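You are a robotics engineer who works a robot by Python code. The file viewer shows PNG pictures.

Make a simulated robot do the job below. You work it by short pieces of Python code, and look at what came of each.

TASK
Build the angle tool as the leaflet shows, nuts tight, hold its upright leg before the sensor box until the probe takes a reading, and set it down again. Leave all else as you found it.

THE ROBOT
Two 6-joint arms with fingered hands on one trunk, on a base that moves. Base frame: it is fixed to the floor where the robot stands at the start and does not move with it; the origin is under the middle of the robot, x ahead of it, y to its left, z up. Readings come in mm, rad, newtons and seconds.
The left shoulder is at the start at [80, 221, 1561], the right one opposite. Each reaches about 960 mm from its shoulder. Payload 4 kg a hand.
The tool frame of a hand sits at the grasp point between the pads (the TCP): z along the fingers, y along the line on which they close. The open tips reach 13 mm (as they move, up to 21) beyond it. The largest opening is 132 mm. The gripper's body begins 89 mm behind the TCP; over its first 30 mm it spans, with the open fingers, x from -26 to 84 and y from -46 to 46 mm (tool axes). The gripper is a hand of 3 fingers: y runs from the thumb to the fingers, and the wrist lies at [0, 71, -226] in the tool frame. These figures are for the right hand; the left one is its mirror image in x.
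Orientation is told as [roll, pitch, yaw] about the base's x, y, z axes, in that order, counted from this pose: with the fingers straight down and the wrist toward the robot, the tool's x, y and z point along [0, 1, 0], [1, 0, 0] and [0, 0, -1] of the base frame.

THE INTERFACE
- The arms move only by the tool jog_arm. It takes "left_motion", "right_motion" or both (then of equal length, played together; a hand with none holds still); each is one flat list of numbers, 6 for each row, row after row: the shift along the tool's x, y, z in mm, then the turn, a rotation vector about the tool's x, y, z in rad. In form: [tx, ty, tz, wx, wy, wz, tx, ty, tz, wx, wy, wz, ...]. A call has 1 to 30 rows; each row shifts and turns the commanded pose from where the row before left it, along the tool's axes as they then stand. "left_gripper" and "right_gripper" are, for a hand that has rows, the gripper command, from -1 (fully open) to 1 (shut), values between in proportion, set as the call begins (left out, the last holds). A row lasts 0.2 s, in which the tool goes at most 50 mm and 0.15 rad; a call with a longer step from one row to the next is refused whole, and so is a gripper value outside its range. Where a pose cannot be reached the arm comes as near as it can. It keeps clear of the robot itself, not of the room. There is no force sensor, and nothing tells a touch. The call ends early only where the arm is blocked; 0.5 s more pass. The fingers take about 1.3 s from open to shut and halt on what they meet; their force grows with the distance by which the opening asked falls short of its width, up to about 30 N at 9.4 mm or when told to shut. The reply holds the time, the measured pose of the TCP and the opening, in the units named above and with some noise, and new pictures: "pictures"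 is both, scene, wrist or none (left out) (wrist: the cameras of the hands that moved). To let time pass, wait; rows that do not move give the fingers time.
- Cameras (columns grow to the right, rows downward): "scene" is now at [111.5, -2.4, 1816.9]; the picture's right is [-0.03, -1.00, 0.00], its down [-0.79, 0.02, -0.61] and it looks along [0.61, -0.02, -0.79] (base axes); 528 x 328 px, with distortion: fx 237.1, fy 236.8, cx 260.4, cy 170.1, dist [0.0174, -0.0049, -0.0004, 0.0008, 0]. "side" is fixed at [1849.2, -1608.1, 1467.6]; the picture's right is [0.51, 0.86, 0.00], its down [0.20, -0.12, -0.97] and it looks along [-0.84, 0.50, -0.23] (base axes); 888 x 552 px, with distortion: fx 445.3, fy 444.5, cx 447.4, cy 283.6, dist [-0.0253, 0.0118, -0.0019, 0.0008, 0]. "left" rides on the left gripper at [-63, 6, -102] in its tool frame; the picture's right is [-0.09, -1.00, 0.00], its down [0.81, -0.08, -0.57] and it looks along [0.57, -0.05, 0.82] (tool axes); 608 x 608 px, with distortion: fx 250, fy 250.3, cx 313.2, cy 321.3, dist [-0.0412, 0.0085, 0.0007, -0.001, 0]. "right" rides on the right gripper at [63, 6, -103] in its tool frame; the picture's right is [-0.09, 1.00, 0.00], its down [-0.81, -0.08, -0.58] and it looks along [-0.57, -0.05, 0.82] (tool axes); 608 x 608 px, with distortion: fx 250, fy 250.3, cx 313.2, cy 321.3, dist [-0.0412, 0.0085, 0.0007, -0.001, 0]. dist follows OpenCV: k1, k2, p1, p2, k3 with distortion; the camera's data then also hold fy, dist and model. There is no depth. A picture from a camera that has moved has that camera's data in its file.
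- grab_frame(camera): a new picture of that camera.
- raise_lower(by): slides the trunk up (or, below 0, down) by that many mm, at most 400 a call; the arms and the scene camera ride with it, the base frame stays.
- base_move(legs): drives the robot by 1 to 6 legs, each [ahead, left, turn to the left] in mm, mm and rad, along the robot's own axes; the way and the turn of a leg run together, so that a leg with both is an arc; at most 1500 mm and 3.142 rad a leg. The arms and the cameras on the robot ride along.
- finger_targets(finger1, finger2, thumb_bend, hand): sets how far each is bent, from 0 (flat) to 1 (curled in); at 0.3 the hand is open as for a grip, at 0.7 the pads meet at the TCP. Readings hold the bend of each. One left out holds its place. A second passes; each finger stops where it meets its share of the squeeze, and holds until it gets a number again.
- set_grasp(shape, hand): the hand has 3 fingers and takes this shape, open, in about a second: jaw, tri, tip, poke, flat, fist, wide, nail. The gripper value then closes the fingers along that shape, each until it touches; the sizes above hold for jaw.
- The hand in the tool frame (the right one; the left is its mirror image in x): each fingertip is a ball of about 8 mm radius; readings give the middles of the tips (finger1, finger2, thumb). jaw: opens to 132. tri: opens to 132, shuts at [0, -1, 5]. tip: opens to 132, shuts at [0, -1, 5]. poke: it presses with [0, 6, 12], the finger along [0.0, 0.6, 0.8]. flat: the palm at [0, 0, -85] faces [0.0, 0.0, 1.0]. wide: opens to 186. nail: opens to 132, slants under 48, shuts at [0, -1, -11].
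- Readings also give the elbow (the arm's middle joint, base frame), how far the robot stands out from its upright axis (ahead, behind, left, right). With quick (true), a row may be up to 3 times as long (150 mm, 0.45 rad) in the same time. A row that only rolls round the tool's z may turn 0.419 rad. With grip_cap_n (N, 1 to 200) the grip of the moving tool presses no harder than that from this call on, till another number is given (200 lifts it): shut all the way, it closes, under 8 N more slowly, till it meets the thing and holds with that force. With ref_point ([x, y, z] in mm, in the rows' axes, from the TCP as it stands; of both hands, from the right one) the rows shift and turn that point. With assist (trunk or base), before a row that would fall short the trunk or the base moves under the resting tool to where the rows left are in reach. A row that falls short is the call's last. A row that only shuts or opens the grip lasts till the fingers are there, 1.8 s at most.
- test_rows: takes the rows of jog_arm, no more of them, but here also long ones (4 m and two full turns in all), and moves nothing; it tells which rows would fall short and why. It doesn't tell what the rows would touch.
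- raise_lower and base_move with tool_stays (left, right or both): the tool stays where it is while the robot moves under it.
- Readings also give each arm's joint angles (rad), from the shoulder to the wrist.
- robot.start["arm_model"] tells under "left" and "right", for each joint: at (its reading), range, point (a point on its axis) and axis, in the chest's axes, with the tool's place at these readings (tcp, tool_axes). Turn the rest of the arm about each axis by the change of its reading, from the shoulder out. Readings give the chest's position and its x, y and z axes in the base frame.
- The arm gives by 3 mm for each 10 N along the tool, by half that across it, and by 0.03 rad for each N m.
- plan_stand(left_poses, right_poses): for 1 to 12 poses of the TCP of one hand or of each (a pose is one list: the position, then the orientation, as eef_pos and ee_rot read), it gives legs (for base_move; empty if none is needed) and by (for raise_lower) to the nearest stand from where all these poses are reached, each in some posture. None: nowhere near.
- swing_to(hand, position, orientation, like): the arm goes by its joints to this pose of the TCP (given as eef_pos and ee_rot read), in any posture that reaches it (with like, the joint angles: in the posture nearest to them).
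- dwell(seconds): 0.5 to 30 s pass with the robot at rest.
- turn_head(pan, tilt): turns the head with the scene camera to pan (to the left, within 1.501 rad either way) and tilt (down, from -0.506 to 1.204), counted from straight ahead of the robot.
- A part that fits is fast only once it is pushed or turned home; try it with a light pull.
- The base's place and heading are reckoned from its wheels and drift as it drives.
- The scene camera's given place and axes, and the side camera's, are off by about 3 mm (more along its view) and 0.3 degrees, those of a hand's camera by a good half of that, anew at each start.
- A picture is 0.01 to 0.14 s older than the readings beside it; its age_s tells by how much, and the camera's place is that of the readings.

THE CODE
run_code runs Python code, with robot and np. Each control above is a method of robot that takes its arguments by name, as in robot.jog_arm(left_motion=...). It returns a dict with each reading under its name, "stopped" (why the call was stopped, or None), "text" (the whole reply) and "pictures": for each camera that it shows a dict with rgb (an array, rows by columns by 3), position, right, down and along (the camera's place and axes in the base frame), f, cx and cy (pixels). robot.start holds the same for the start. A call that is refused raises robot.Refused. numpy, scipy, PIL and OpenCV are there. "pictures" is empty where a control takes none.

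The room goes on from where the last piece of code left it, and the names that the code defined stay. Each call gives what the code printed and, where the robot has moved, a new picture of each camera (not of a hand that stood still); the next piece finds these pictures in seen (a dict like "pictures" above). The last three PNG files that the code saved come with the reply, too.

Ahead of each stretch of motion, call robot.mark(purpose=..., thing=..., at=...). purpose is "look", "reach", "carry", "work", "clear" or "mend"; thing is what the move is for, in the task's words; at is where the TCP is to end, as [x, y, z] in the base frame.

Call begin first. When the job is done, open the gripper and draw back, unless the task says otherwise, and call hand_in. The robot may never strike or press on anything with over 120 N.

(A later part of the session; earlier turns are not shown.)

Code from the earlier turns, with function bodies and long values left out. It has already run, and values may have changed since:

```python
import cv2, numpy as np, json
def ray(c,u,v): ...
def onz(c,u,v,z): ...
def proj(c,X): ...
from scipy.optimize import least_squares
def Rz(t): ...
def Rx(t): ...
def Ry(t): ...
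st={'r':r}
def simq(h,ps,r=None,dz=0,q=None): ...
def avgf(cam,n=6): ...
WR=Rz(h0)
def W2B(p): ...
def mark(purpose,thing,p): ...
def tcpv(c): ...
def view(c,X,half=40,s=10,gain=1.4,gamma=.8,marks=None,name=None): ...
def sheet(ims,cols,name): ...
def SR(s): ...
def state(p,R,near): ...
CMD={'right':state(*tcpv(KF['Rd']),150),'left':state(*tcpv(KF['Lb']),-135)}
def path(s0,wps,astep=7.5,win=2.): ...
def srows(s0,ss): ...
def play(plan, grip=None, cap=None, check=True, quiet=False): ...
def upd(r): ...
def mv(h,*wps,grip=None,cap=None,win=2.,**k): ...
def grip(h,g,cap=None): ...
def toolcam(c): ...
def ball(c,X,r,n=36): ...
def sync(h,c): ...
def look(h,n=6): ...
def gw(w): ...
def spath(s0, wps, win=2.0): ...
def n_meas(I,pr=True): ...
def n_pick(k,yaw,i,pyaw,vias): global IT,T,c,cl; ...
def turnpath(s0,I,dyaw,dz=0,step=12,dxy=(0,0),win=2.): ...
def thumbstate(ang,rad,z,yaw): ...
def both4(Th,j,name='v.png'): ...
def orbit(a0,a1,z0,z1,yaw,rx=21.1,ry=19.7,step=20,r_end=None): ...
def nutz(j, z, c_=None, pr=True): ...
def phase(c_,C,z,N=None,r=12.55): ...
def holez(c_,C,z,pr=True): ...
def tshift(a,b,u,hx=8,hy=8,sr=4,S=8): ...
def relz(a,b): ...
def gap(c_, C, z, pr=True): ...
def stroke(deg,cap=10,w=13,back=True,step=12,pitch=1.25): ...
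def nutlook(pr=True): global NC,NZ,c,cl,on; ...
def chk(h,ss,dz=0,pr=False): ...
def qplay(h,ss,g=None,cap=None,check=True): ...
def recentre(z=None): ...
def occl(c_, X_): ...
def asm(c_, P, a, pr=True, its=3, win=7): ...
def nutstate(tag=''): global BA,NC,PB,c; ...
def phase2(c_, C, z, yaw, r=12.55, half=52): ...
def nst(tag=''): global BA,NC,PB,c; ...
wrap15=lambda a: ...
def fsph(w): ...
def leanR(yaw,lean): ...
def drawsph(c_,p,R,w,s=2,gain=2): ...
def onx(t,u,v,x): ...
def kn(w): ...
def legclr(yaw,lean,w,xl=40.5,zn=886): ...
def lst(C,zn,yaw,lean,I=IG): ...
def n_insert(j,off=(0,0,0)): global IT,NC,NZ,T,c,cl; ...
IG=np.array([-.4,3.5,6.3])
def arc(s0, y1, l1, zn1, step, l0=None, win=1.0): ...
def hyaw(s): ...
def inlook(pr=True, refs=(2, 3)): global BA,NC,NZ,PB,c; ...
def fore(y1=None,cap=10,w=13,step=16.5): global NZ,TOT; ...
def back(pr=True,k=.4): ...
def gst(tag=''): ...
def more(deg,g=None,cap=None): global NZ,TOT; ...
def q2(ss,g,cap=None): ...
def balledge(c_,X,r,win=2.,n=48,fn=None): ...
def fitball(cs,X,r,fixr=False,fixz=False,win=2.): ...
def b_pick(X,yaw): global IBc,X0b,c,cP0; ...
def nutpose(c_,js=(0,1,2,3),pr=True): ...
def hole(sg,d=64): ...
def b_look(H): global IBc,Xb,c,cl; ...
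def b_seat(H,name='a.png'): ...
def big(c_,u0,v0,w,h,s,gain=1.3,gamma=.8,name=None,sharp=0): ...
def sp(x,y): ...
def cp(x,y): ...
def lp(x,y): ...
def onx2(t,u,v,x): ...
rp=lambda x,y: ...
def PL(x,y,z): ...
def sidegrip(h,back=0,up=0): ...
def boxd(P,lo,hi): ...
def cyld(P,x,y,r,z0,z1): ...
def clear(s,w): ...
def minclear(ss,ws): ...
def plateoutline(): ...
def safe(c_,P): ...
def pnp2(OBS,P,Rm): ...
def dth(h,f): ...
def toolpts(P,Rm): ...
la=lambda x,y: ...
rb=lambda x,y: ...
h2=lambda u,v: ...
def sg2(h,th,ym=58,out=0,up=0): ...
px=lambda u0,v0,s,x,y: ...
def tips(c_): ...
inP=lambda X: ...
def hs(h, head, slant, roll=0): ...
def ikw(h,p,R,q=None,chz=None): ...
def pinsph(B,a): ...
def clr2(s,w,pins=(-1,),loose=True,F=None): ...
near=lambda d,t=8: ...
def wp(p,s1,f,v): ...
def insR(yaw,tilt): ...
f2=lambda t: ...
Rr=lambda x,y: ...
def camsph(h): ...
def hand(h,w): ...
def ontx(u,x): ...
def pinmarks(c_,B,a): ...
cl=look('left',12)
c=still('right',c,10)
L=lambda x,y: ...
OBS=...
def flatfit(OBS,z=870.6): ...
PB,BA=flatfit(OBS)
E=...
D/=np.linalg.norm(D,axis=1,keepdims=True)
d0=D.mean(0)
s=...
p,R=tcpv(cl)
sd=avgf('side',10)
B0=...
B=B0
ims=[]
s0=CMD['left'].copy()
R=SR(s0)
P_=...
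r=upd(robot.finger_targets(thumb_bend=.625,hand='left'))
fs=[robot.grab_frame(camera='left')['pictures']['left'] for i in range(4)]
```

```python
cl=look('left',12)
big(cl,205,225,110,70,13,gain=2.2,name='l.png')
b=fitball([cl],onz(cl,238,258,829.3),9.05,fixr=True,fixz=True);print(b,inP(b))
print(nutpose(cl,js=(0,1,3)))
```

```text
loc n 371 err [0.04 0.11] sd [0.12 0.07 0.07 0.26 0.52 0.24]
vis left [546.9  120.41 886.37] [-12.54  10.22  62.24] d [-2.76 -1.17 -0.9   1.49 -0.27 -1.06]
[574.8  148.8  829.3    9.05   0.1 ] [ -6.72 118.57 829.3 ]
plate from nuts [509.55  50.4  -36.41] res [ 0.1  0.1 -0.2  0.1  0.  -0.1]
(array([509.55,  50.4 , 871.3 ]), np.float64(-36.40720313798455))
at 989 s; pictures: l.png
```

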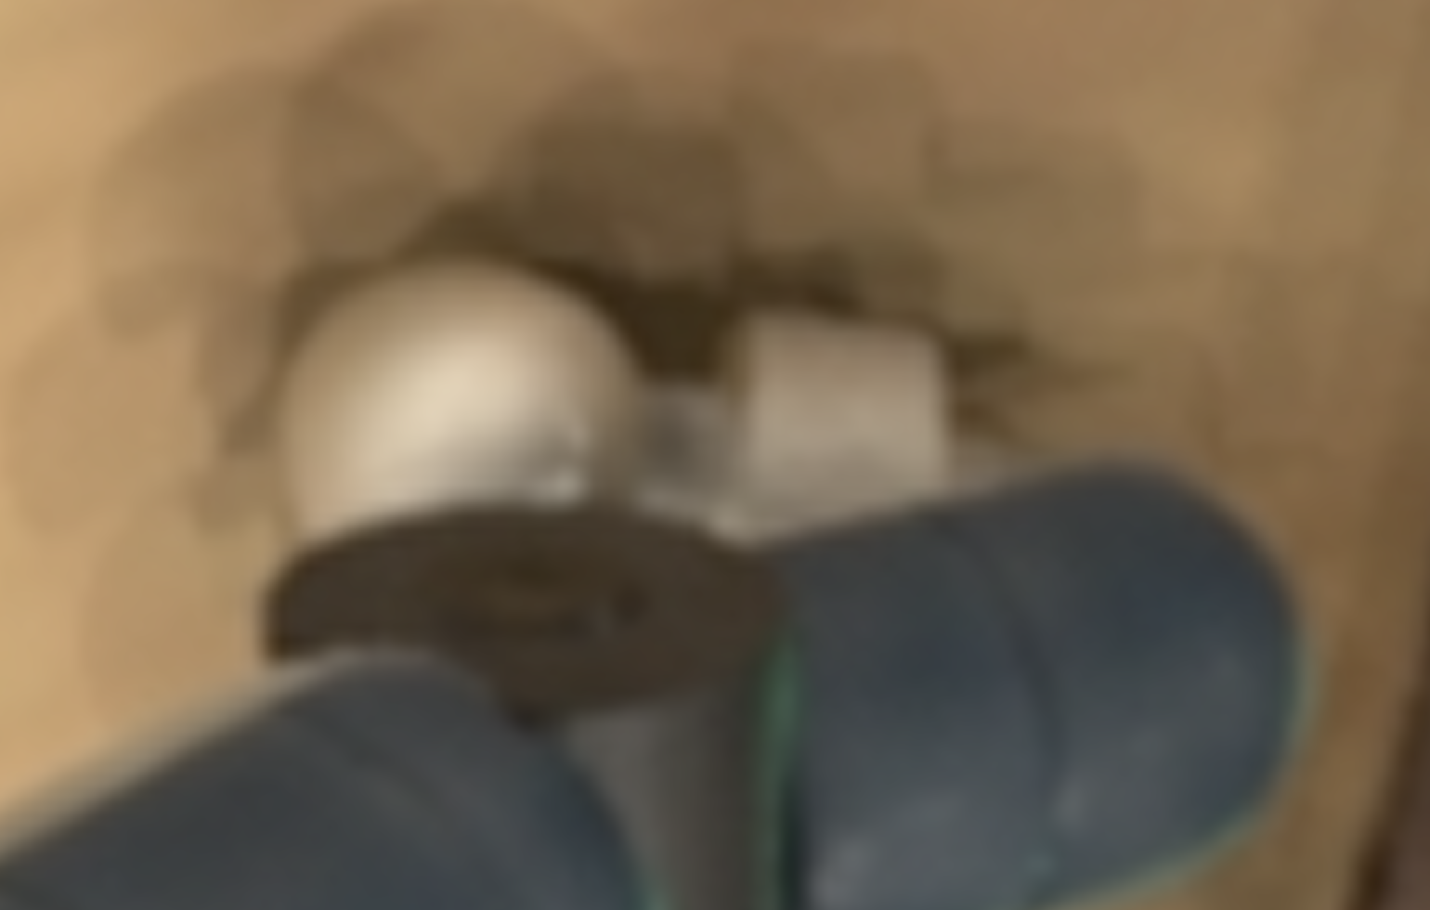

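```python
PB=np.array([509.4,50.2,870.7]);BA=-36.5
B=b[:3].copy();tipc=onz(cl,*px(205,225,13,845,478),828.3);a=tipc-B;print(np.linalg.norm(a),np.degrees(np.arctan2(a[1],a[0])));a/=np.linalg.norm(a);PIN={'B':B,'a':a}
IB=np.array([0,4.6,6.6])
for roll in(0,-16,-25):
  for hd in(-70,-85,-100):
    for sl in(0,10):
        Ri=hs('left',hd,sl,roll);si=state(PL(0,63.7,894.)-Ri@IB,Ri,0)
        print(roll,hd,sl,f2(ikw('left',si[:3],Ri,q=[.3,.3,0,.8,.9,-1.8,-.9])),'|',f2(ikw('left',si[:3]+[0,0,16],Ri,q=[.3,.3,0,.8,.9,-1.8,-.9])),near(clr2(si,15,loose=False,F=hand('left',15)),12))
ha=np.degrees(np.arctan2(a[1],a[0]));RP=SR([0,0,0,ha-18-90+360,0,0]);print('pick',f2(ikw('left',B-RP@IB,RP)))
```

```text
18.048722433986036 -119.57298643834409
0 -70 0 [ 0.32  0.55  0.    0.03  0.98 -1.91 -1.1 ] 22 | [ 0.32  0.43  0.    0.32  1.04 -2.01 -0.95] 23 {'plate': 3.0, 'nut': -1.9}
0 -70 10 [ 0.31  0.31  0.    0.59  1.02 -1.98 -0.71] 0 | [ 0.31  0.25  0.    0.75  1.06 -2.01 -0.62] 7 {'plate': 3.5, 'nut': -0.6}
0 -85 0 [ 0.27  0.62  0.    0.03  0.79 -1.92 -1.13] 44 | [ 0.27  0.63  0.    0.03  0.8  -1.94 -1.12] 41 {'plate': 3.0, 'nut': 3.6}
0 -85 10 [ 0.26  0.65  0.    0.03  0.75 -1.92 -1.01] 20 | [ 0.26  0.67  0.    0.03  0.76 -1.96 -1.  ] 19 {'plate': 3.5, 'nut': 3.8}
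0 -100 0 [ 0.21  0.68  0.    0.03  0.58 -1.9  -1.21] 74 | [ 0.21  0.69  0.    0.03  0.6  -1.91 -1.19] 74 {'plate': 2.7, 'nut': 7.1}
0 -100 10 [ 0.2   0.71  0.    0.03  0.55 -1.9  -1.1 ] 51 | [ 0.2   0.72  0.    0.03  0.57 -1.92 -1.08] 53 {'plate': 3.5, 'nut': 7.1}
-16 -70 0 [ 0.32  0.46  0.    0.25  0.94 -1.82 -1.22] 5 | [ 0.32  0.33  0.    0.53  0.99 -1.91 -1.08] 0 {'plate': -0.3, 'nut': -2.2, 'spacer': 11.5}
-16 -70 10 [ 0.3   0.24  0.    0.78  0.93 -1.91 -0.87] 0 | [ 0.3   0.19  0.    0.9   0.95 -1.95 -0.81] 0 {'plate': 6.5, 'nut': -1.5}
-16 -85 0 [ 0.27  0.63  0.    0.03  0.72 -1.87 -1.36] 37 | [ 0.27  0.64  0.    0.03  0.73 -1.88 -1.35] 23 {'plate': 0.2, 'nut': 3.6}
-16 -85 10 [ 0.25  0.55  0.    0.27  0.69 -1.89 -1.16] 31 | [ 0.25  0.46  0.    0.49  0.74 -1.99 -1.06] 0 {'plate': 6.5, 'nut': 4.1}
-16 -100 0 [ 0.2   0.68  0.    0.03  0.53 -1.87 -1.44] 56 | [ 0.2   0.7   0.    0.03  0.54 -1.88 -1.43] 48 {'plate': -0.4, 'nut': 7.1}
-16 -100 10 [ 0.19  0.71  0.    0.03  0.49 -1.86 -1.33] 32 | [ 0.19  0.73  0.    0.03  0.5  -1.88 -1.32] 24 {'plate': 6.5, 'nut': 7.7}
-25 -70 0 [ 0.32  0.35  0.    0.47  0.94 -1.8  -1.25] 0 | [ 0.32  0.27  0.    0.68  0.96 -1.87 -1.15] 0 {'plate': -6.9, 'nut': -1.0, 'spacer': 8.3}
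-25 -70 10 [ 0.29  0.2   0.    0.87  0.88 -1.86 -0.97] 0 | [ 0.29  0.16  0.    0.98  0.9  -1.9  -0.91] 0 {'plate': 0.3, 'nut': 0.2, 'spacer': 11.8}
-25 -85 0 [ 0.27  0.63  0.    0.03  0.7  -1.8  -1.48] 34 | [ 0.27  0.64  0.    0.03  0.72 -1.81 -1.47] 21 {'plate': -6.0, 'nut': 4.6}
-25 -85 10 [ 0.25  0.47  0.    0.43  0.68 -1.87 -1.23] 0 | [ 0.25  0.39  0.    0.64  0.71 -1.96 -1.14] 0 {'plate': 0.3, 'nut': 5.5}
-25 -100 0 [ 0.2   0.69  0.    0.03  0.52 -1.85 -1.56] 54 | [ 0.2   0.7   0.    0.03  0.53 -1.86 -1.55] 42 {'plate': -7.3, 'nut': 7.8}
-25 -100 10 [ 0.19  0.72  0.    0.03  0.47 -1.82 -1.45] 35 | [ 0.19  0.73  0.    0.03  0.48 -1.83 -1.44] 21 {'plate': 0.3, 'nut': 8.8}
pick [-0.06  0.02  0.    1.41  0.57 -0.98  2.15] 0
at 989 s; pictures: none, as the robot has not moved
```

```python
for chz in(1523,1555,1585):
  for off in(0,18):
    row=[]
    for sl,ro in((90,0),(78,0),(78,-6),(70,-6)):
        R=hs('left',ha+off,sl,ro);q,er=ikw('left',B-R@IB,R,q=[-.1,.4,0,.9,.2,-1.9,0],chz=chz);q2_,er2=ikw('left',B-R@IB+[0,0,25],R,q=q,chz=chz);row.append('%.2f %.0f/%.2f %.0f'%(q[5],er,q2_[5],er2))
    print(chz,off,' | '.join(row))
print('camera-up insertion with the tool turned')
for ba_,dxy in((-36.5,(0,0)),(-20,(6,-4)),(-10,(10,-5)),(0,(14,-6))):
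    H_=np.r_[PB[:2]+dxy+Rz(np.radians(ba_))[:2,:2]@[0,63.7],894.]
    for rel in(-45,-55):
        row=[]
        for sl,roll in((0,0),(8,0),(0,-16),(8,-16)):
            Ri=hs('left',ba_+rel,sl,roll);q,er=ikw('left',H_-Ri@IB,Ri,q=[.3,.3,0,.8,.9,-1.8,-.9]);q2_,er2=ikw('left',H_-Ri@IB+[0,0,16],Ri,q=q);row.append('%.2f %.0f/%.2f %.0f'%(q[5],er,q2_[5],er2))
        print(ba_,rel,' | '.join(row))
```

```text
1523 0 -1.99 0/-2.01 22 | -1.98 0/-2.01 22 | -1.96 0/-2.01 15 | -1.93 0/-2.01 10
1523 18 -2.01 1/-2.01 31 | -2.00 0/-2.01 29 | -1.99 0/-2.01 26 | -1.98 0/-2.01 22
1555 0 -1.85 0/-1.96 0 | -1.81 0/-1.95 0 | -1.80 0/-1.93 0 | -1.64 0/1.81 1099
1555 18 -1.87 0/-1.98 0 | -1.85 0/-1.97 0 | -1.85 0/-1.97 0 | -1.81 0/-1.94 0
1585 0 -1.67 0/-1.83 0 | -1.49 13/1.77 1123 | -1.70 8/-1.77 0 | -1.72 24/-1.56 4
1585 18 -1.66 0/-1.85 0 | -1.66 4/-1.82 0 | -1.54 2/1.69 1397 | -1.72 13/-1.77 0
camera-up insertion with the tool turned
-36.5 -45 -1.92 37/-1.95 32 | -1.92 18/-1.92 9 | -1.86 36/-1.87 21 | -1.88 4/-1.98 0
-36.5 -55 -1.91 57/-1.93 55 | -1.91 38/-1.94 40 | -1.87 44/-1.89 33 | -1.86 26/-1.88 14
-20 -45 -1.94 29/-2.00 0 | -1.97 0/-2.01 0 | -1.86 0/-1.92 0 | -1.89 0/-1.93 0
-20 -55 -1.93 22/-1.97 18 | -1.94 0/-1.99 1075 | -1.93 52/-1.93 0 | -1.94 0/-2.00 0
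-10 -45 -1.90 0/-1.93 0 | -1.88 0/-1.90 0 | -1.80 0/-1.83 0 | -1.79 0/-1.82 0
-10 -55 -1.95 3/-2.01 2 | -1.98 0/-2.01 4 | -1.88 0/-1.93 0 | -1.90 0/-1.94 0
0 -45 -1.79 0/-1.80 0 | -1.75 0/-1.76 0 | -1.68 0/-1.69 0 | -1.66 0/-1.68 0
0 -55 -1.91 0/-1.94 0 | -1.89 0/-1.91 0 | -1.81 0/-1.83 0 | -1.80 0/-1.83 0
at 989 s; pictures: none, as the robot has not moved
```

```python
def pickR(a,off=17,phi=5,roll=2):
    ha=np.degrees(np.arctan2(a[1],a[0]));return SR([0,0,0,ha-off-90+360,0,0])@Ry(np.radians(phi))@Rx(np.radians(-roll))
RP=pickR(a);print('a in hand',RP.T@a,'cam',RP@[-63,6,-102],'tips z',[(RP@(np.array(t)-IB))[2].round(1) for t in([-12,16.6,7.3],[12,16.6,7.3],[0,-13.4,6])])
sync('left',cl);s0=CMD['left']
sPick=state(B+[0,0,.8]-RP@IB,RP,130);sPre=sPick+[0,0,24,0,0,0]
ny=Rz(np.radians(BA))@[0,1,0]
P_=spath(s0,[wp(s0[:3]+ny*22+[0,0,5],sPre,.15,14),wp(np.r_[sPre[:2]+ny[:2]*5,884],sPre,.75,14),(sPre,1,12)])
print(len(P_),chk('left',P_),[near(clr2(s,24,F=hand('left',24)),8) for s in P_],near(clr2(sPick,24,F=hand('left',24)),12))
```

```text
a in hand [ 0.95 -0.3   0.13] cam [50.37 51.03 96.27] tips z [np.float64(-1.3), np.float64(0.8), np.float64(-0.0)]
12 0.005183447743135758 [{'plate': 4.2}, {'plate': 6.2}, {'plate': 7.5}, {}, {}, {}, {}, {}, {}, {}, {}, {}] {'bench': -0.2, 'loose': 3.6}
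at 989 s; pictures: none, as the robot has not moved
```

```python
mark('mend','ball pin',sPick[:3])
play({'left':P_},{'left':gw(24)})
cl=look('left',10);p,R=tcpv(cl);print(state(p,R,130)-CMD['left'])
b=fitball([cl],B,9.05,fixr=True,fixz=True);print(b,inP(b))
view(cl,B+a*8,half=50,s=12,gain=2,marks=pinmarks(cl,b[:3],a),name='l.png');
```

```text
left t 992.5 cmd [578.53 145.67 860.51 133.43  -1.99   5.01] read-cmd [ 1.21  1.27 -0.51  0.12  0.17 -0.09] w 23.7 tips [[-12.8, 20.4, 6.1], [11.8, 19.9, 6.1], [-0.2, -22.1, 3.7]]
loc n 394 err [0.04 0.11] sd [0.07 0.1  0.06 0.57 0.48 0.23]
vis left [579.13 145.28 860.36] [  4.85  -2.12 133.3 ] d [-1.42 -2.28 -0.87  1.74  1.18 -0.7 ]
[ 0.6  -0.39 -0.15  0.05  0.19 -0.03]
[574.63 149.05 829.3    9.05   0.14] [ -6.36 118.26 829.3 ]
at 992 s; pictures: scene, left, side, l.png
```

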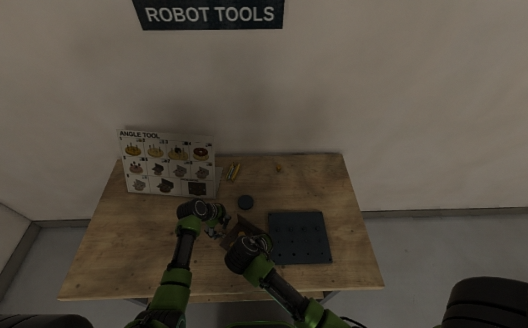

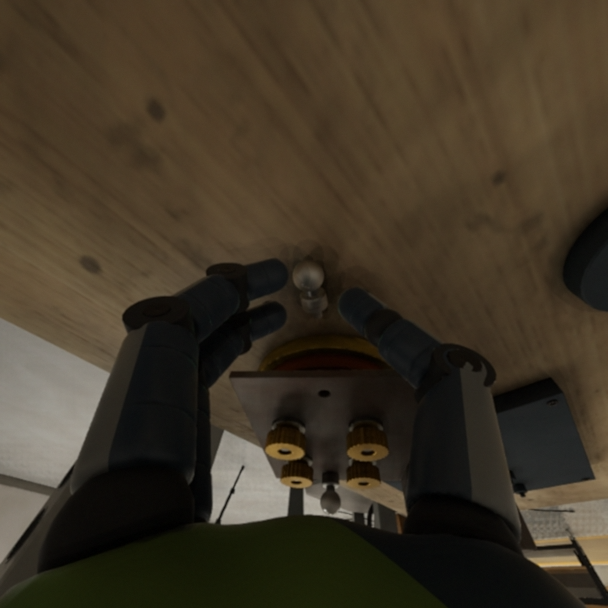

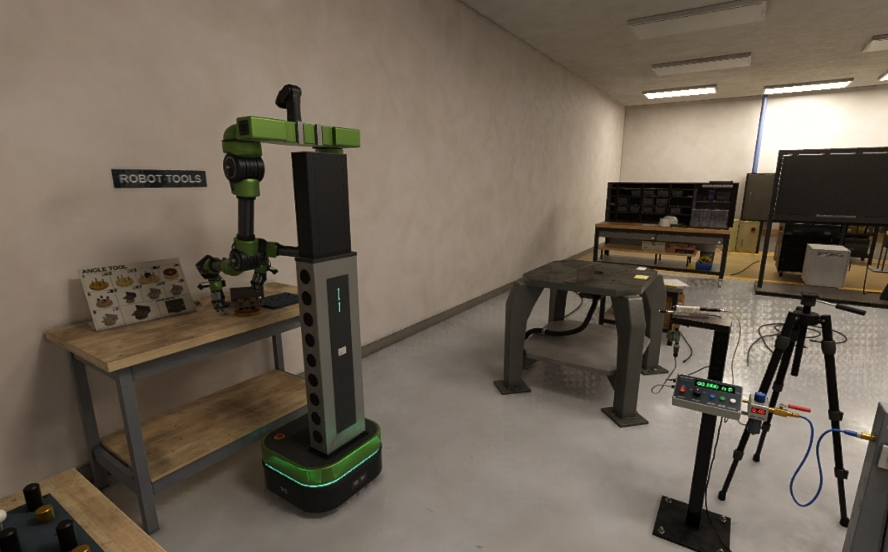

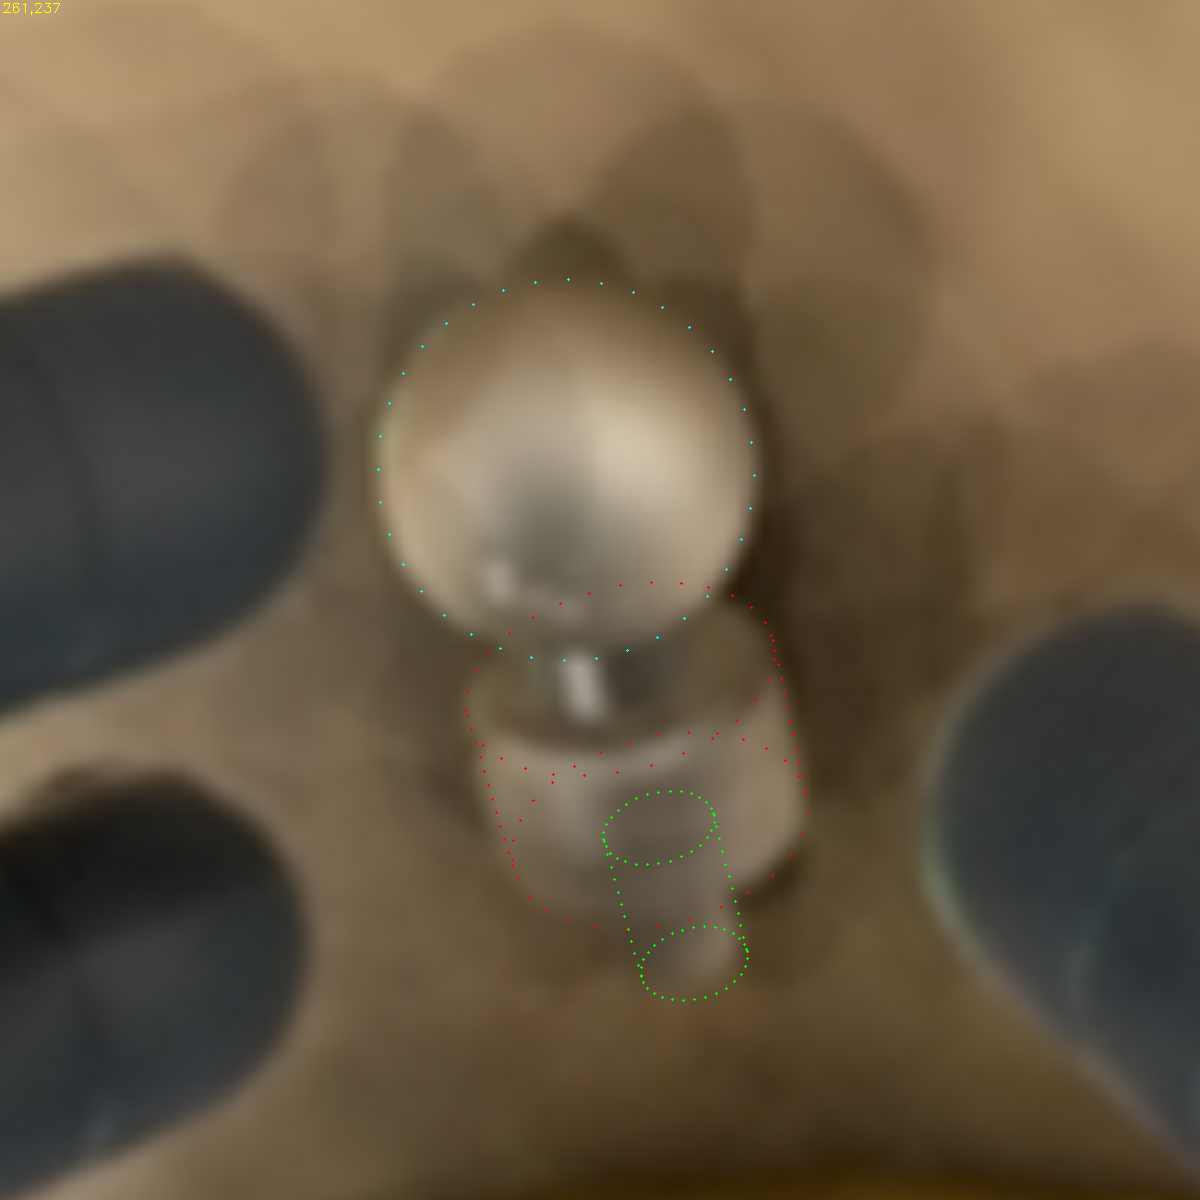

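```python
B=b[:3].copy();PIN['B']=B;sync('left',cl)
sPick=state(B+[0,0,.2]-RP@IB,RP,130)
mv('left',dict(p=sPick+[0,0,5,0,0,0],v=10),dict(p=sPick,v=3))
cl=look('left',8);p,R=tcpv(cl);print(state(p,R,130)-sPick)
b=fitball([cl],B,9.05,fixr=True,fixz=True);print(b,'in hand',R.T@(b[:3]-p));tips(cl)
view(cl,B+a*8,half=50,s=12,gain=2,marks=pinmarks(cl,b[:3],a),name='l.png');
```

```text
left t 993.9 cmd [578.36 145.93 835.91 133.43  -1.99   5.01] read-cmd [ 0.86  1.52 -0.41  0.01  0.06 -0.13] w 23.6 tips [[-12.8, 20.4, 6.1], [11.8, 19.9, 6.1], [-0.5, -21.1, 4.5]]
loc n 305 err [0.04 0.13] sd [0.06 0.09 0.06 0.53 0.43 0.28]
vis left [579.24 145.88 836.34] [  4.81  -2.06 133.25] d [-1.3  -1.74 -1.04  1.09  1.36 -1.6 ]
[ 0.88 -0.05  0.43 -0.01  0.18 -0.09]
[574.74 149.16 829.3    9.05   0.15] in hand [0.42 5.21 7.3 ]
left [ 0.88 -0.05  0.43 -0.01  0.18 -0.09] [0.62, 0.63, 0.63]
   [-20.28 134.27 828.18]
   [-24.07 110.05 830.23]
   [ 18.47 114.95 829.32]
at 994 s; pictures: scene, left, side, l.png
```

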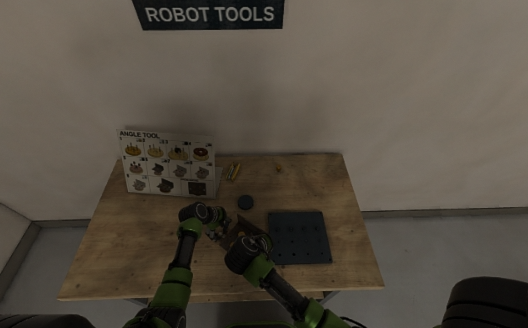

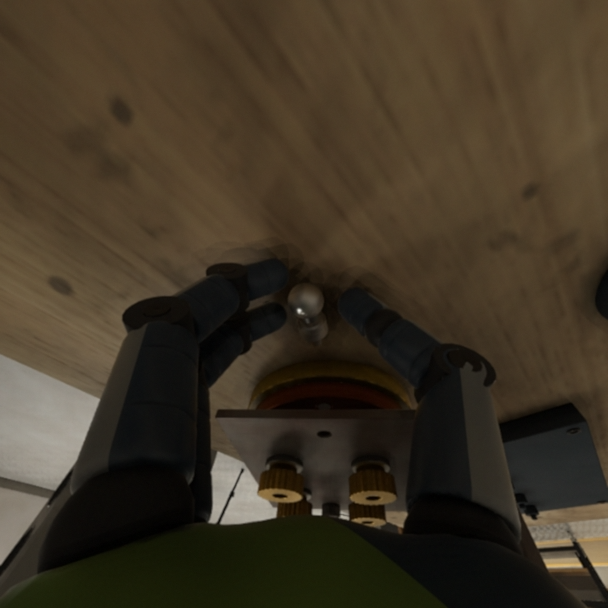

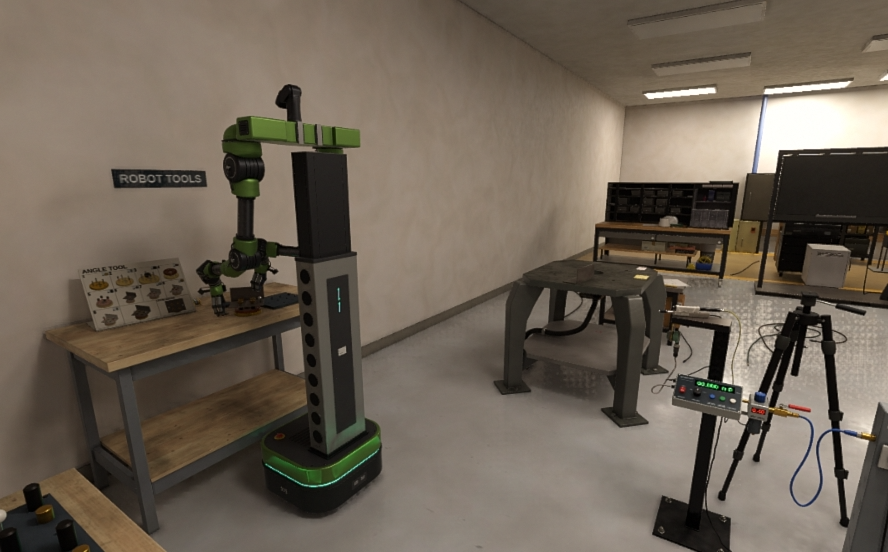

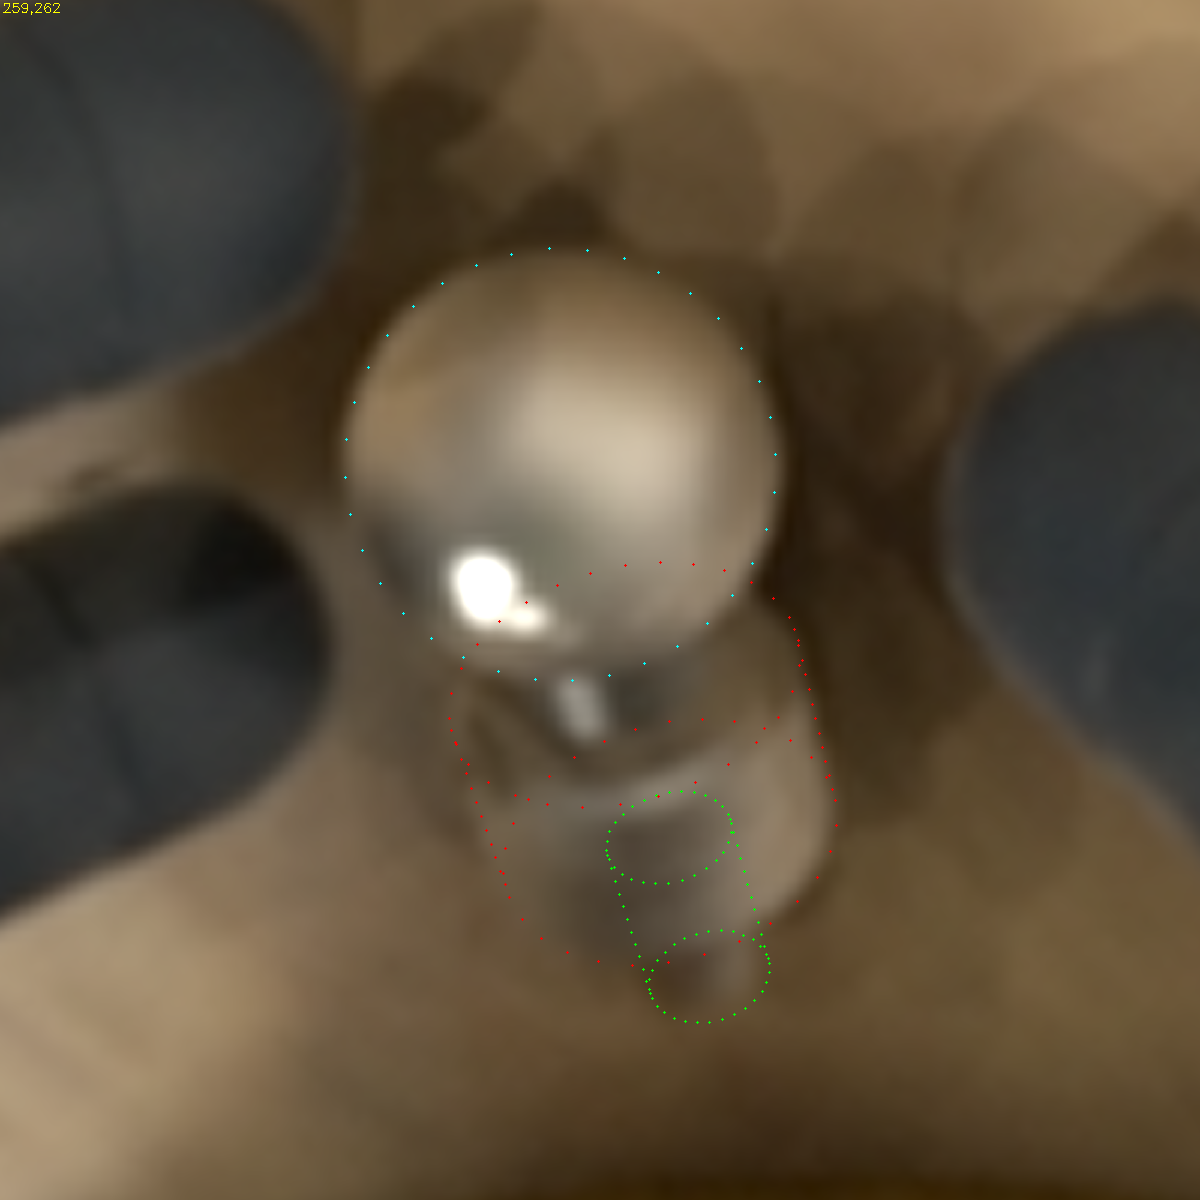

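```python
mv('left',dict(d=RP@[0,.6,0]+[0,0,-.6],v=3),win=1.,quiet=True)
grip('left',gw(6),6)
f0=robot.grab_frame(camera='left')['pictures']['left']
mv('left',dict(d=[0,0,20],v=7))
fs=[robot.grab_frame(camera='left')['pictures']['left'] for i in range(3)]
sheet([big(f,255,250,110,110,7,gain=2.2) for f in (f0,fs[-1])],2,'l.png')
```

```text
left t 995.7 cmd [577.94 146.37 835.33 133.43  -1.99   5.01] read-cmd [ 2.56  2.21 -0.33  0.01  0.18 -0.09] w 12.3 tips [[-12.2, 10.7, 4.7], [12.5, 13.3, 5.9], [-0.3, -14.2, 3.0]]
left t 997.4 cmd [577.94 146.37 855.33 133.43  -1.99   5.01] read-cmd [ 2.42  2.17 -1.13  0.01  0.18 -0.09] w 10.9 tips [[-12.2, 10.7, 4.7], [12.5, 13.3, 5.9], [0.1, -13.2, 4.2]]
at 997 s; pictures: scene, left, side, l.png
```

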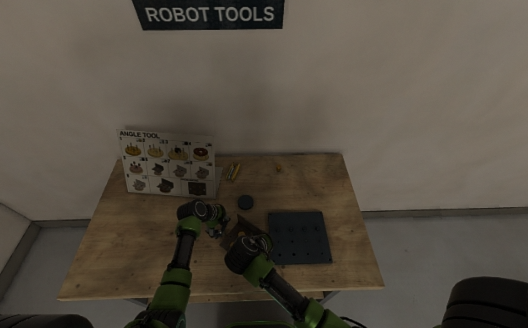

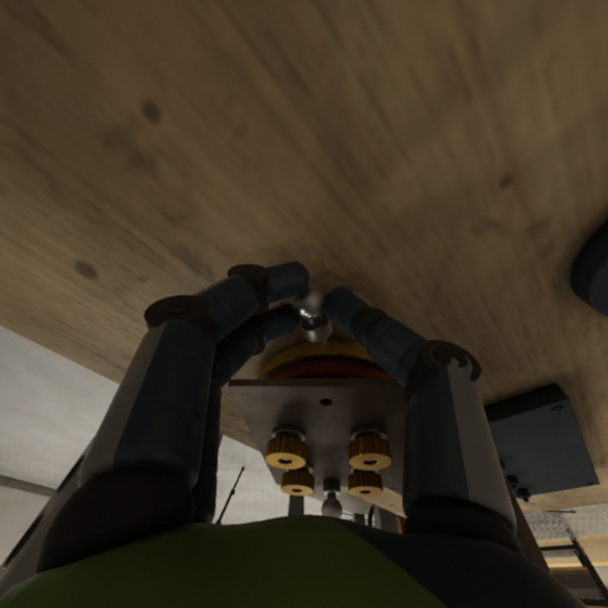

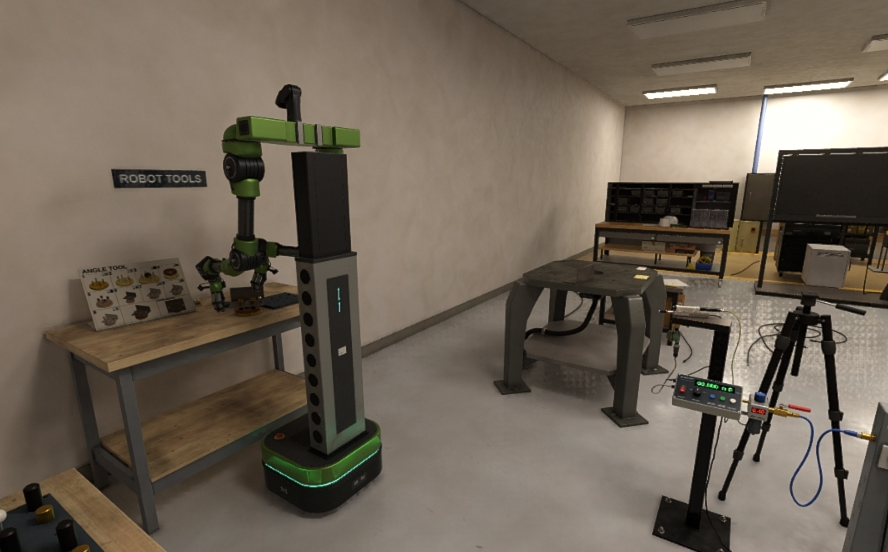

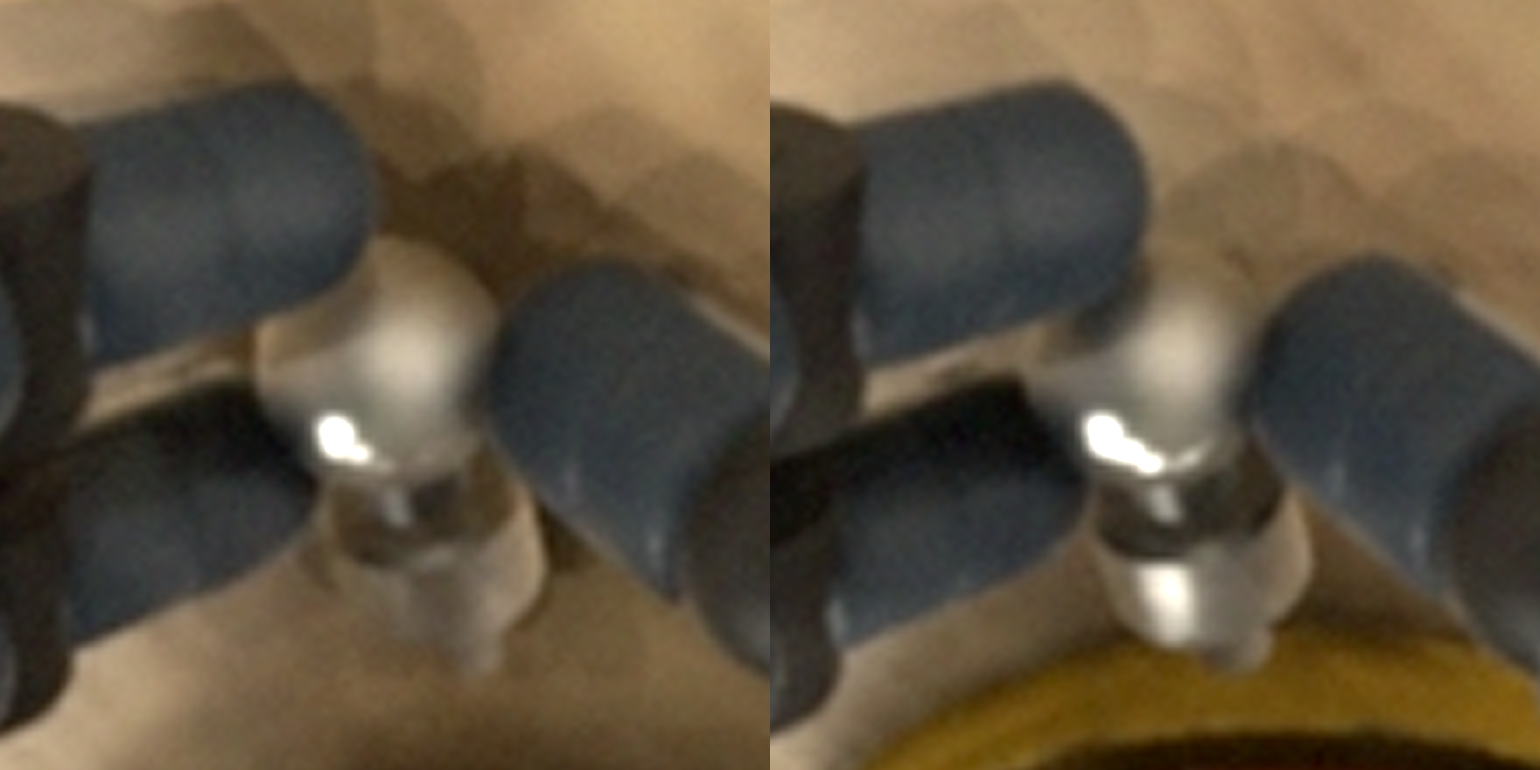

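```python
cl=look('left',12);t=toolcam(cl)
big(cl,285,275,60,80,18,gain=2.4,name='l.png')
p,R=tcpv(cl);print(t['position'],R.T@(cl['position']-p))
print(np.abs(cl['f32']-fs[-1]['rgb'])[285:345,295:335].mean())
```

```text
loc n 414 err [0.04 0.12] sd [0.06 0.09 0.06 0.56 0.43 0.25]
vis left [578.77 146.22 855.1 ] [  4.76  -2.09 133.24] d [-0.79 -1.37 -0.72 -0.33  1.73 -2.11]
[ -63.72    6.99 -101.73] [ -63.72    6.99 -101.73]
2.1410534
at 997 s; pictures: l.png
```

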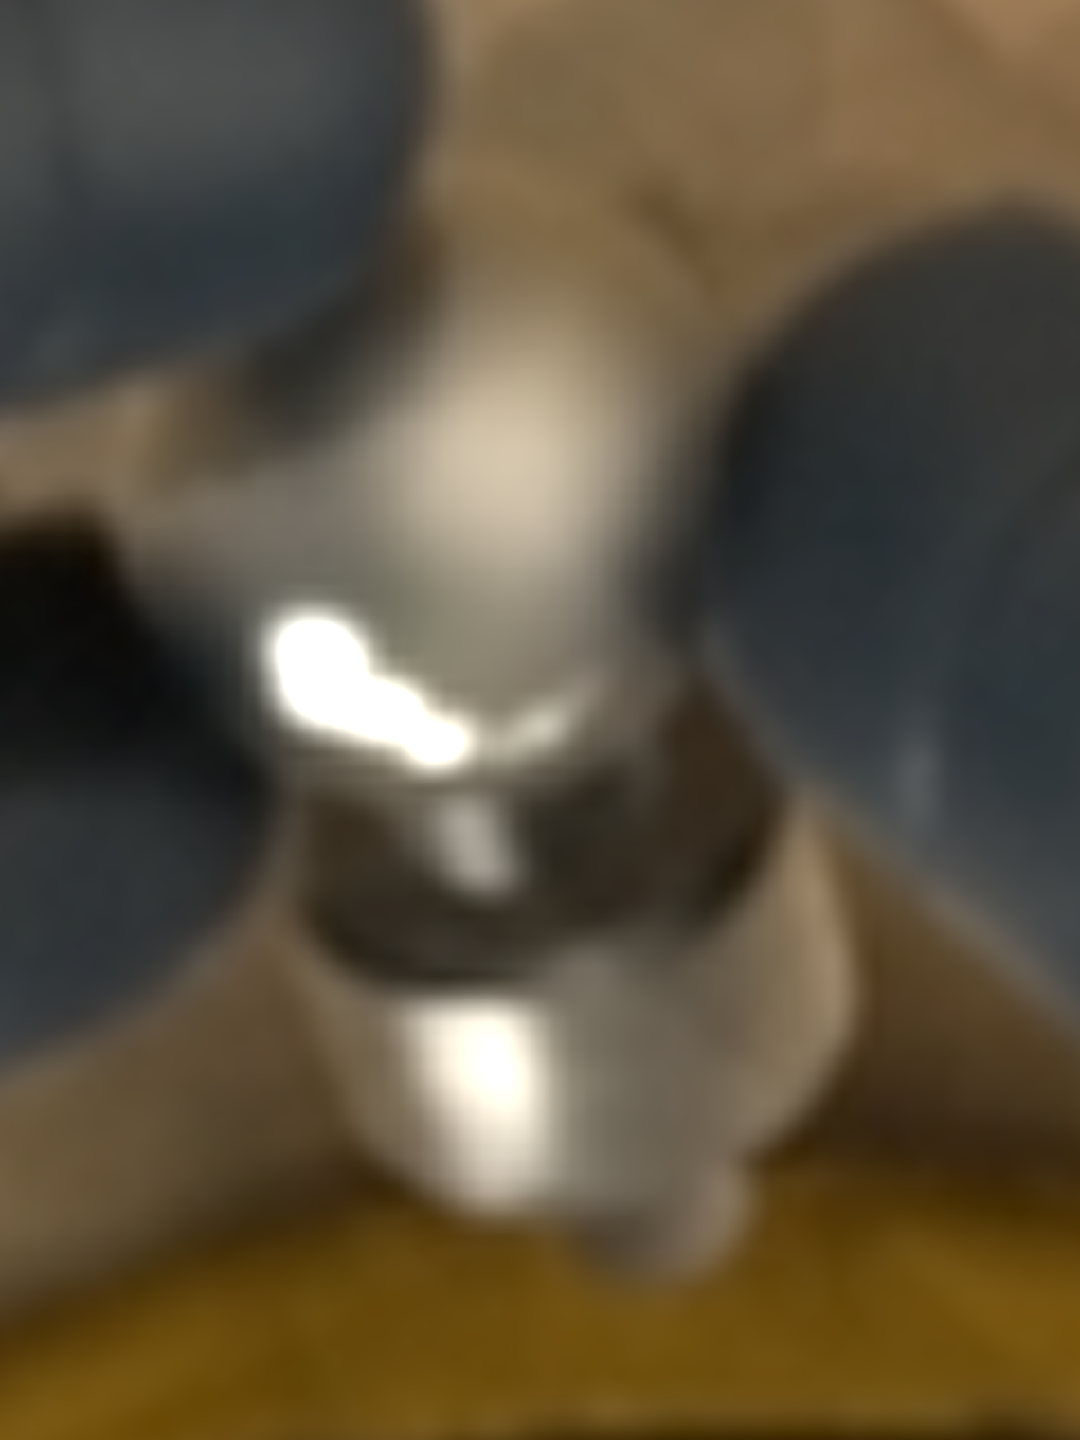

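```python
def raysof(c_,U):
    D=np.array([ray(c_,*u)[1] for u in U]);return D/np.linalg.norm(D,axis=1,keepdims=True)
def rimd(o,D,C,a,r):
    P=o+D*(((C-o)@a)/(D@a))[:,None];v=P-C;n=np.linalg.norm(v,axis=1);u=v/n[:,None];tn=np.cross(a,u);m=np.cross(D,tn);m/=np.linalg.norm(m,axis=1,keepdims=True);return (n-r)*np.abs((u*m).sum(1))
def fitpin(c_,pts,B0,a0,wz=.7):
    o=c_['position'];Ds={k:raysof(c_,v) for k,v in pts.items()}
    def f(q):
        B_=q[:3];a_=a0+q[3:6];n=np.linalg.norm(a_);a_=a_/n;r=[[(n-1)*30,(q[2]-B0[2])*wz]]
        if 'ball' in Ds: r.append(np.linalg.norm(np.cross(Ds['ball'],B_-o),axis=1)-9.05)
        for k,l,rr in(('top',12.3,7.7),('bot',22.2,8),('tip',31.8,2.9)):
            if k in Ds: r.append(rimd(o,Ds[k],B_+a_*l,a_,rr))
        return np.concatenate(r)
    s=least_squares(f,np.r_[B0,0,0,0],loss='soft_l1',f_scale=.2);a_=a0+s.x[3:];a_/=np.linalg.norm(a_);print('pin',s.x[:3],a_.round(3),'res',s.fun.round(1));return s.x[:3],a_
U=lambda *q:[px(285,275,18,*u) for u in q]
IBp,IA_=fitpin(t,dict(ball=U((110,520),(150,620),(260,750),(140,420),(700,300),(600,190),(490,170)),top=U((305,900),(360,975),(470,995),(720,915),(785,800)),bot=U((350,1120),(420,1195),(520,1215),(780,1120),(850,1020)),tip=U((600,1270),(680,1282),(750,1220))),np.array([.4,3,6.6]),np.array([.95,-.28,.15]))
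view(t,IBp+IA_*12,half=36,s=15,gain=2.4,marks=pinmarks(t,IBp,IA_),name='l.png')
def upright(hd,at=None):
    at=IA_ if at is None else at;z0=np.array([np.cos(np.radians(hd)),np.sin(np.radians(hd)),0]);u=np.array([0,0,1.])-at*at[2];u/=np.linalg.norm(u)
    return np.c_[[0,0,-1],z0,np.cross([0,0,-1],z0)]@np.c_[at,u,np.cross(at,u)].T
PB0,BA0=PB.copy(),BA
for ba_,dxy in((-36.5,(0,0)),(-20,(-8,4)),(-12,(-14,6))):
    PB=PB0+[*dxy,0];BA=ba_
    for rel in(-40,-50,-60):
        Ri=upright(ba_+rel);si=state(PL(0,63.7,893.5)-Ri@IBp,Ri,0);q,er=ikw('left',si[:3],Ri,q=[.3,.2,0,.9,.9,-1.8,-.9]);q2_,er2=ikw('left',si[:3]+[0,0,16],Ri,q=q)
        print(ba_,rel,q,er,q2_[5],er2,near(clr2(si,13,loose=False,F=hand('left',13)),10),clr2(si,20,loose=False)['nut'])
PB,BA=PB0.copy(),BA0
```

```text
pin [0.73 3.12 6.59] [ 0.94 -0.3   0.17] res [-0.  -0.   0.3 -0.1 -0.2 -0.3 -0.2  0.4 -0.  -0.2  0.3  0.1  0.2 -0.1  0.4  0.3 -0.1 -0.4 -0.  -0.2  0.   0.2]
-36.5 -40 [ 0.28  0.35  0.    0.61  0.83 -1.92 -1.01] 0.0 -1.98 0.0 {'plate': 5.8, 'nut': 2.9} 0.6
-36.5 -50 [ 0.25  0.67  0.    0.03  0.65 -1.8  -1.27] 12.5 -1.81 3.4 {'plate': 5.8, 'nut': 6.3} 3.9
-36.5 -60 [ 0.2   0.67  0.    0.1   0.54 -1.87 -1.31] 28.3 -1.9 20.4 {'plate': 5.7, 'nut': 8.5} 6.1
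-20 -40 [ 0.37  0.04  0.    1.04  1.   -1.86 -0.79] 0.0 -1.9 0.0 {'plate': 5.8, 'nut': 2.9} 0.6
-20 -50 [ 0.35  0.17  0.    0.88  0.89 -1.95 -0.91] 0.0 -1.99 0.0 {'plate': 5.8, 'nut': 6.3} 3.9
-20 -60 [ 0.32  0.32  0.    0.65  0.76 -1.99 -1.05] 0.0 -2.01 13.8 {'plate': 5.7, 'nut': 8.5} 6.1
-12 -40 [ 0.41 -0.08  0.    1.18  1.07 -1.79 -0.73] 0.0 -1.82 0.0 {'plate': 5.8, 'nut': 2.9} 0.6
-12 -50 [ 0.4   0.03  0.    1.05  0.97 -1.91 -0.82] 0.0 -1.94 0.0 {'plate': 5.8, 'nut': 6.3} 3.9
-12 -60 [ 0.37  0.15  0.    0.9   0.86 -1.99 -0.93] 0.0 -2.01 8.1 {'plate': 5.7, 'nut': 8.5} 6.1
at 997 s; pictures: l.png
```

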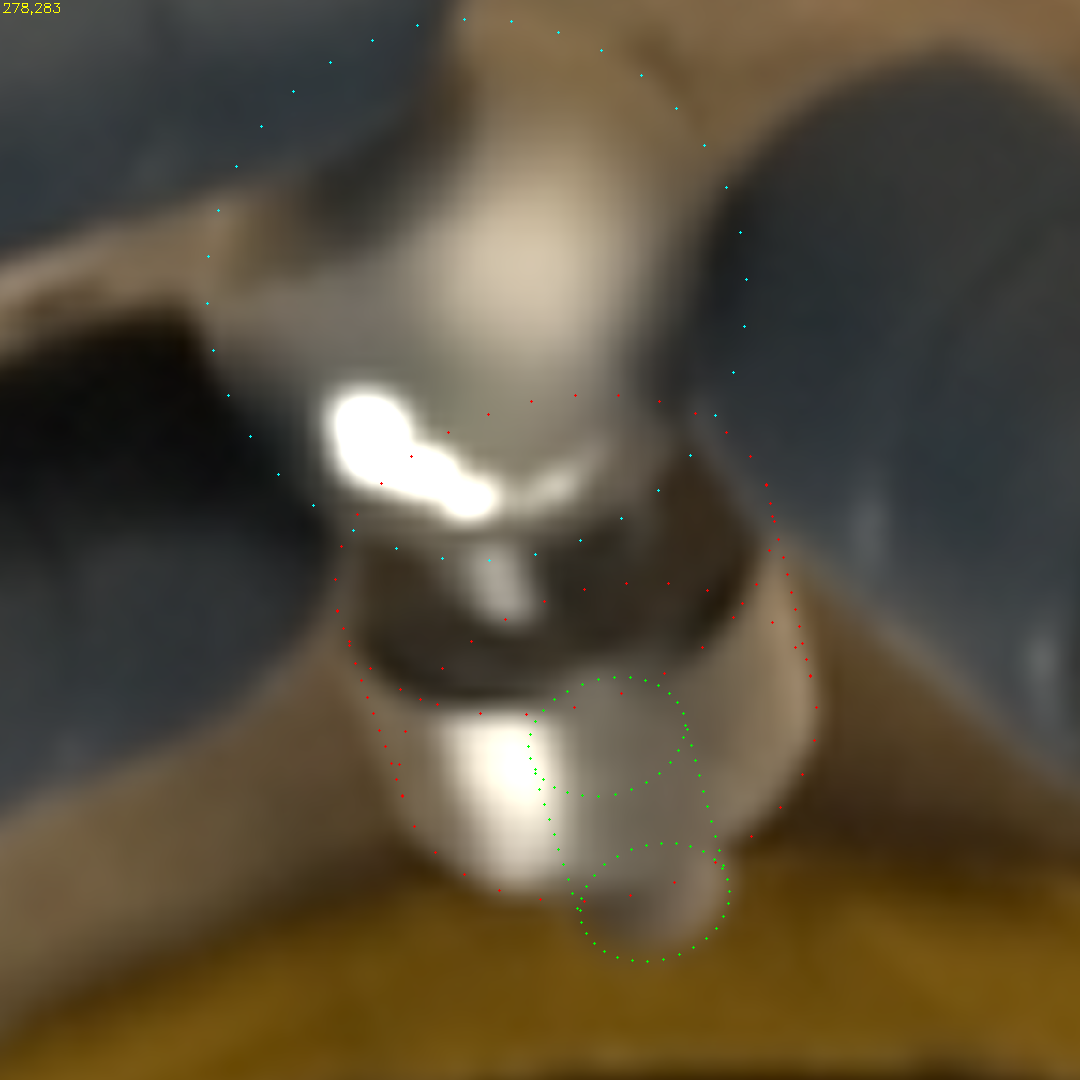

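```python
sync('left',cl);s0=CMD['left']
Ri=upright(BA-39);HL=PL(0,63.7,870.7);sIns=state(HL+[0,0,22.4]-Ri@IBp,Ri,10);sPre=sIns+[0,0,15,0,0,0]
nx=Rz(np.radians(BA))@[1,0,0]
PLf=spath(s0,[wp(s0[:3]+[-4,4,22],sPre,.1,14),wp(np.r_[sPre[:2]+ny[:2]*38-nx[:2]*8,903],sPre,.65,14),wp(np.r_[sPre[:2]+ny[:2]*14-nx[:2]*5,911],sPre,.95,10),(sPre,1,7)])
FP=np.vstack([hand('left',12),pinsph(IBp,IA_)])
qs=simq('left',[(W2B(s[:3]),WR@SR(s)) for s in PLf])
for s,(q,er) in zip(PLf,qs): print(s.round(),q[[3,5,6]].round(2),round(er),near(clr2(s,12,loose=False,F=FP),10))
sync('right',c);HR=PL(0,-63.7,893.3);Rr_=leanR(141,17);sH=state(HR+[0,0,40]-Rr_@IG,Rr_,140)
PR=spath(CMD['right'],[(sH,1,10)]);print(chk('right',PR),near(clr2(sH,40,loose=False,F=hand('right',40)),30))
print(robot.test_rows(left_motion=srows(s0,PLf))['text'])
```

```text
[578. 147. 858. 132.  -2.   4.] [ 1.45 -1.1   2.2 ] 0 {}
[577. 148. 866. 128.  -2.   0.] [ 1.5  -1.11  2.09] 0 {}
[575. 149. 874. 123.  -3.  -5.] [ 1.56 -1.13  1.94] 0 {'plate': 8.8}
[573. 150. 879. 117.  -5.  -9.] [ 1.59 -1.14  1.78] 0 {'plate': 8.2}
[572. 149. 881. 111.  -7. -14.] [ 1.6  -1.16  1.61] 0 {'plate': 7.9}
[571. 148. 884. 105.  -9. -18.] [ 1.61 -1.19  1.44] 0 {'plate': 7.7}
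[569. 147. 886.  99. -12. -22.] [ 1.6  -1.24  1.28] 0 {'plate': 7.8}
[568. 147. 888.  92. -16. -25.] [ 1.59 -1.3   1.11] 0 {'plate': 7.9}
[566. 146. 890.  85. -20. -28.] [ 1.56 -1.36  0.95] 0 {'plate': 8.2}
[565. 145. 893.  77. -24. -31.] [ 1.53 -1.44  0.8 ] 0 {'plate': 8.5}
[564. 145. 895.  69. -29. -33.] [ 1.49 -1.51  0.65] 0 {'plate': 8.9}
[562. 144. 897.  61. -35. -34.] [ 1.45 -1.59  0.51] 0 {'plate': 9.3}
[561. 143. 900.  52. -41. -35.] [ 1.4  -1.67  0.37] 0 {'plate': 9.9}
[559. 142. 902.  43. -47. -35.] [ 1.34 -1.74  0.23] 0 {}
[558. 140. 904.  34. -52. -34.] [ 1.28 -1.81  0.08] 0 {'plate': 9.7}
[556. 137. 905.  26. -58. -33.] [ 1.21 -1.86 -0.06] 0 {'plate': 8.0}
[554. 134. 906.  18. -63. -31.] [ 1.14 -1.91 -0.2 ] 0 {'plate': 6.3}
[552. 131. 907.  10. -68. -28.] [ 1.07 -1.95 -0.35] 0 {'plate': 5.1}
[550. 127. 909.   3. -72. -25.] [ 0.99 -1.97 -0.5 ] 0 {'plate': 4.7}
[548. 124. 910.  -4. -75. -22.] [ 0.91 -1.99 -0.65] 0 {'plate': 5.6}
[546. 119. 910.  -9. -78. -19.] [ 0.85 -1.99 -0.77] 0 {'plate': 6.2}
[544. 113. 910. -12. -79. -16.] [ 0.81 -1.99 -0.85] 0 {'plate': 5.8}
[543. 109. 909. -14. -80. -15.] [ 0.78 -1.98 -0.9 ] 0 {'plate': 5.3}
[543. 107. 909. -15. -80. -14.] [ 0.77 -1.97 -0.92] 0 {'plate': 5.1, 'nut': 8.8}
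0.003011753136955192 {'leg': 17.8, 'pin': 28.3}
every row is in reach
left fingertips at the last pose, as now bent (base frame): [[-490.0, -1451.0, 922.0], [-494.0, -1459.0, 900.0], [-473.0, -1440.0, 904.0]]
at 997 s; pictures: scene, side
```

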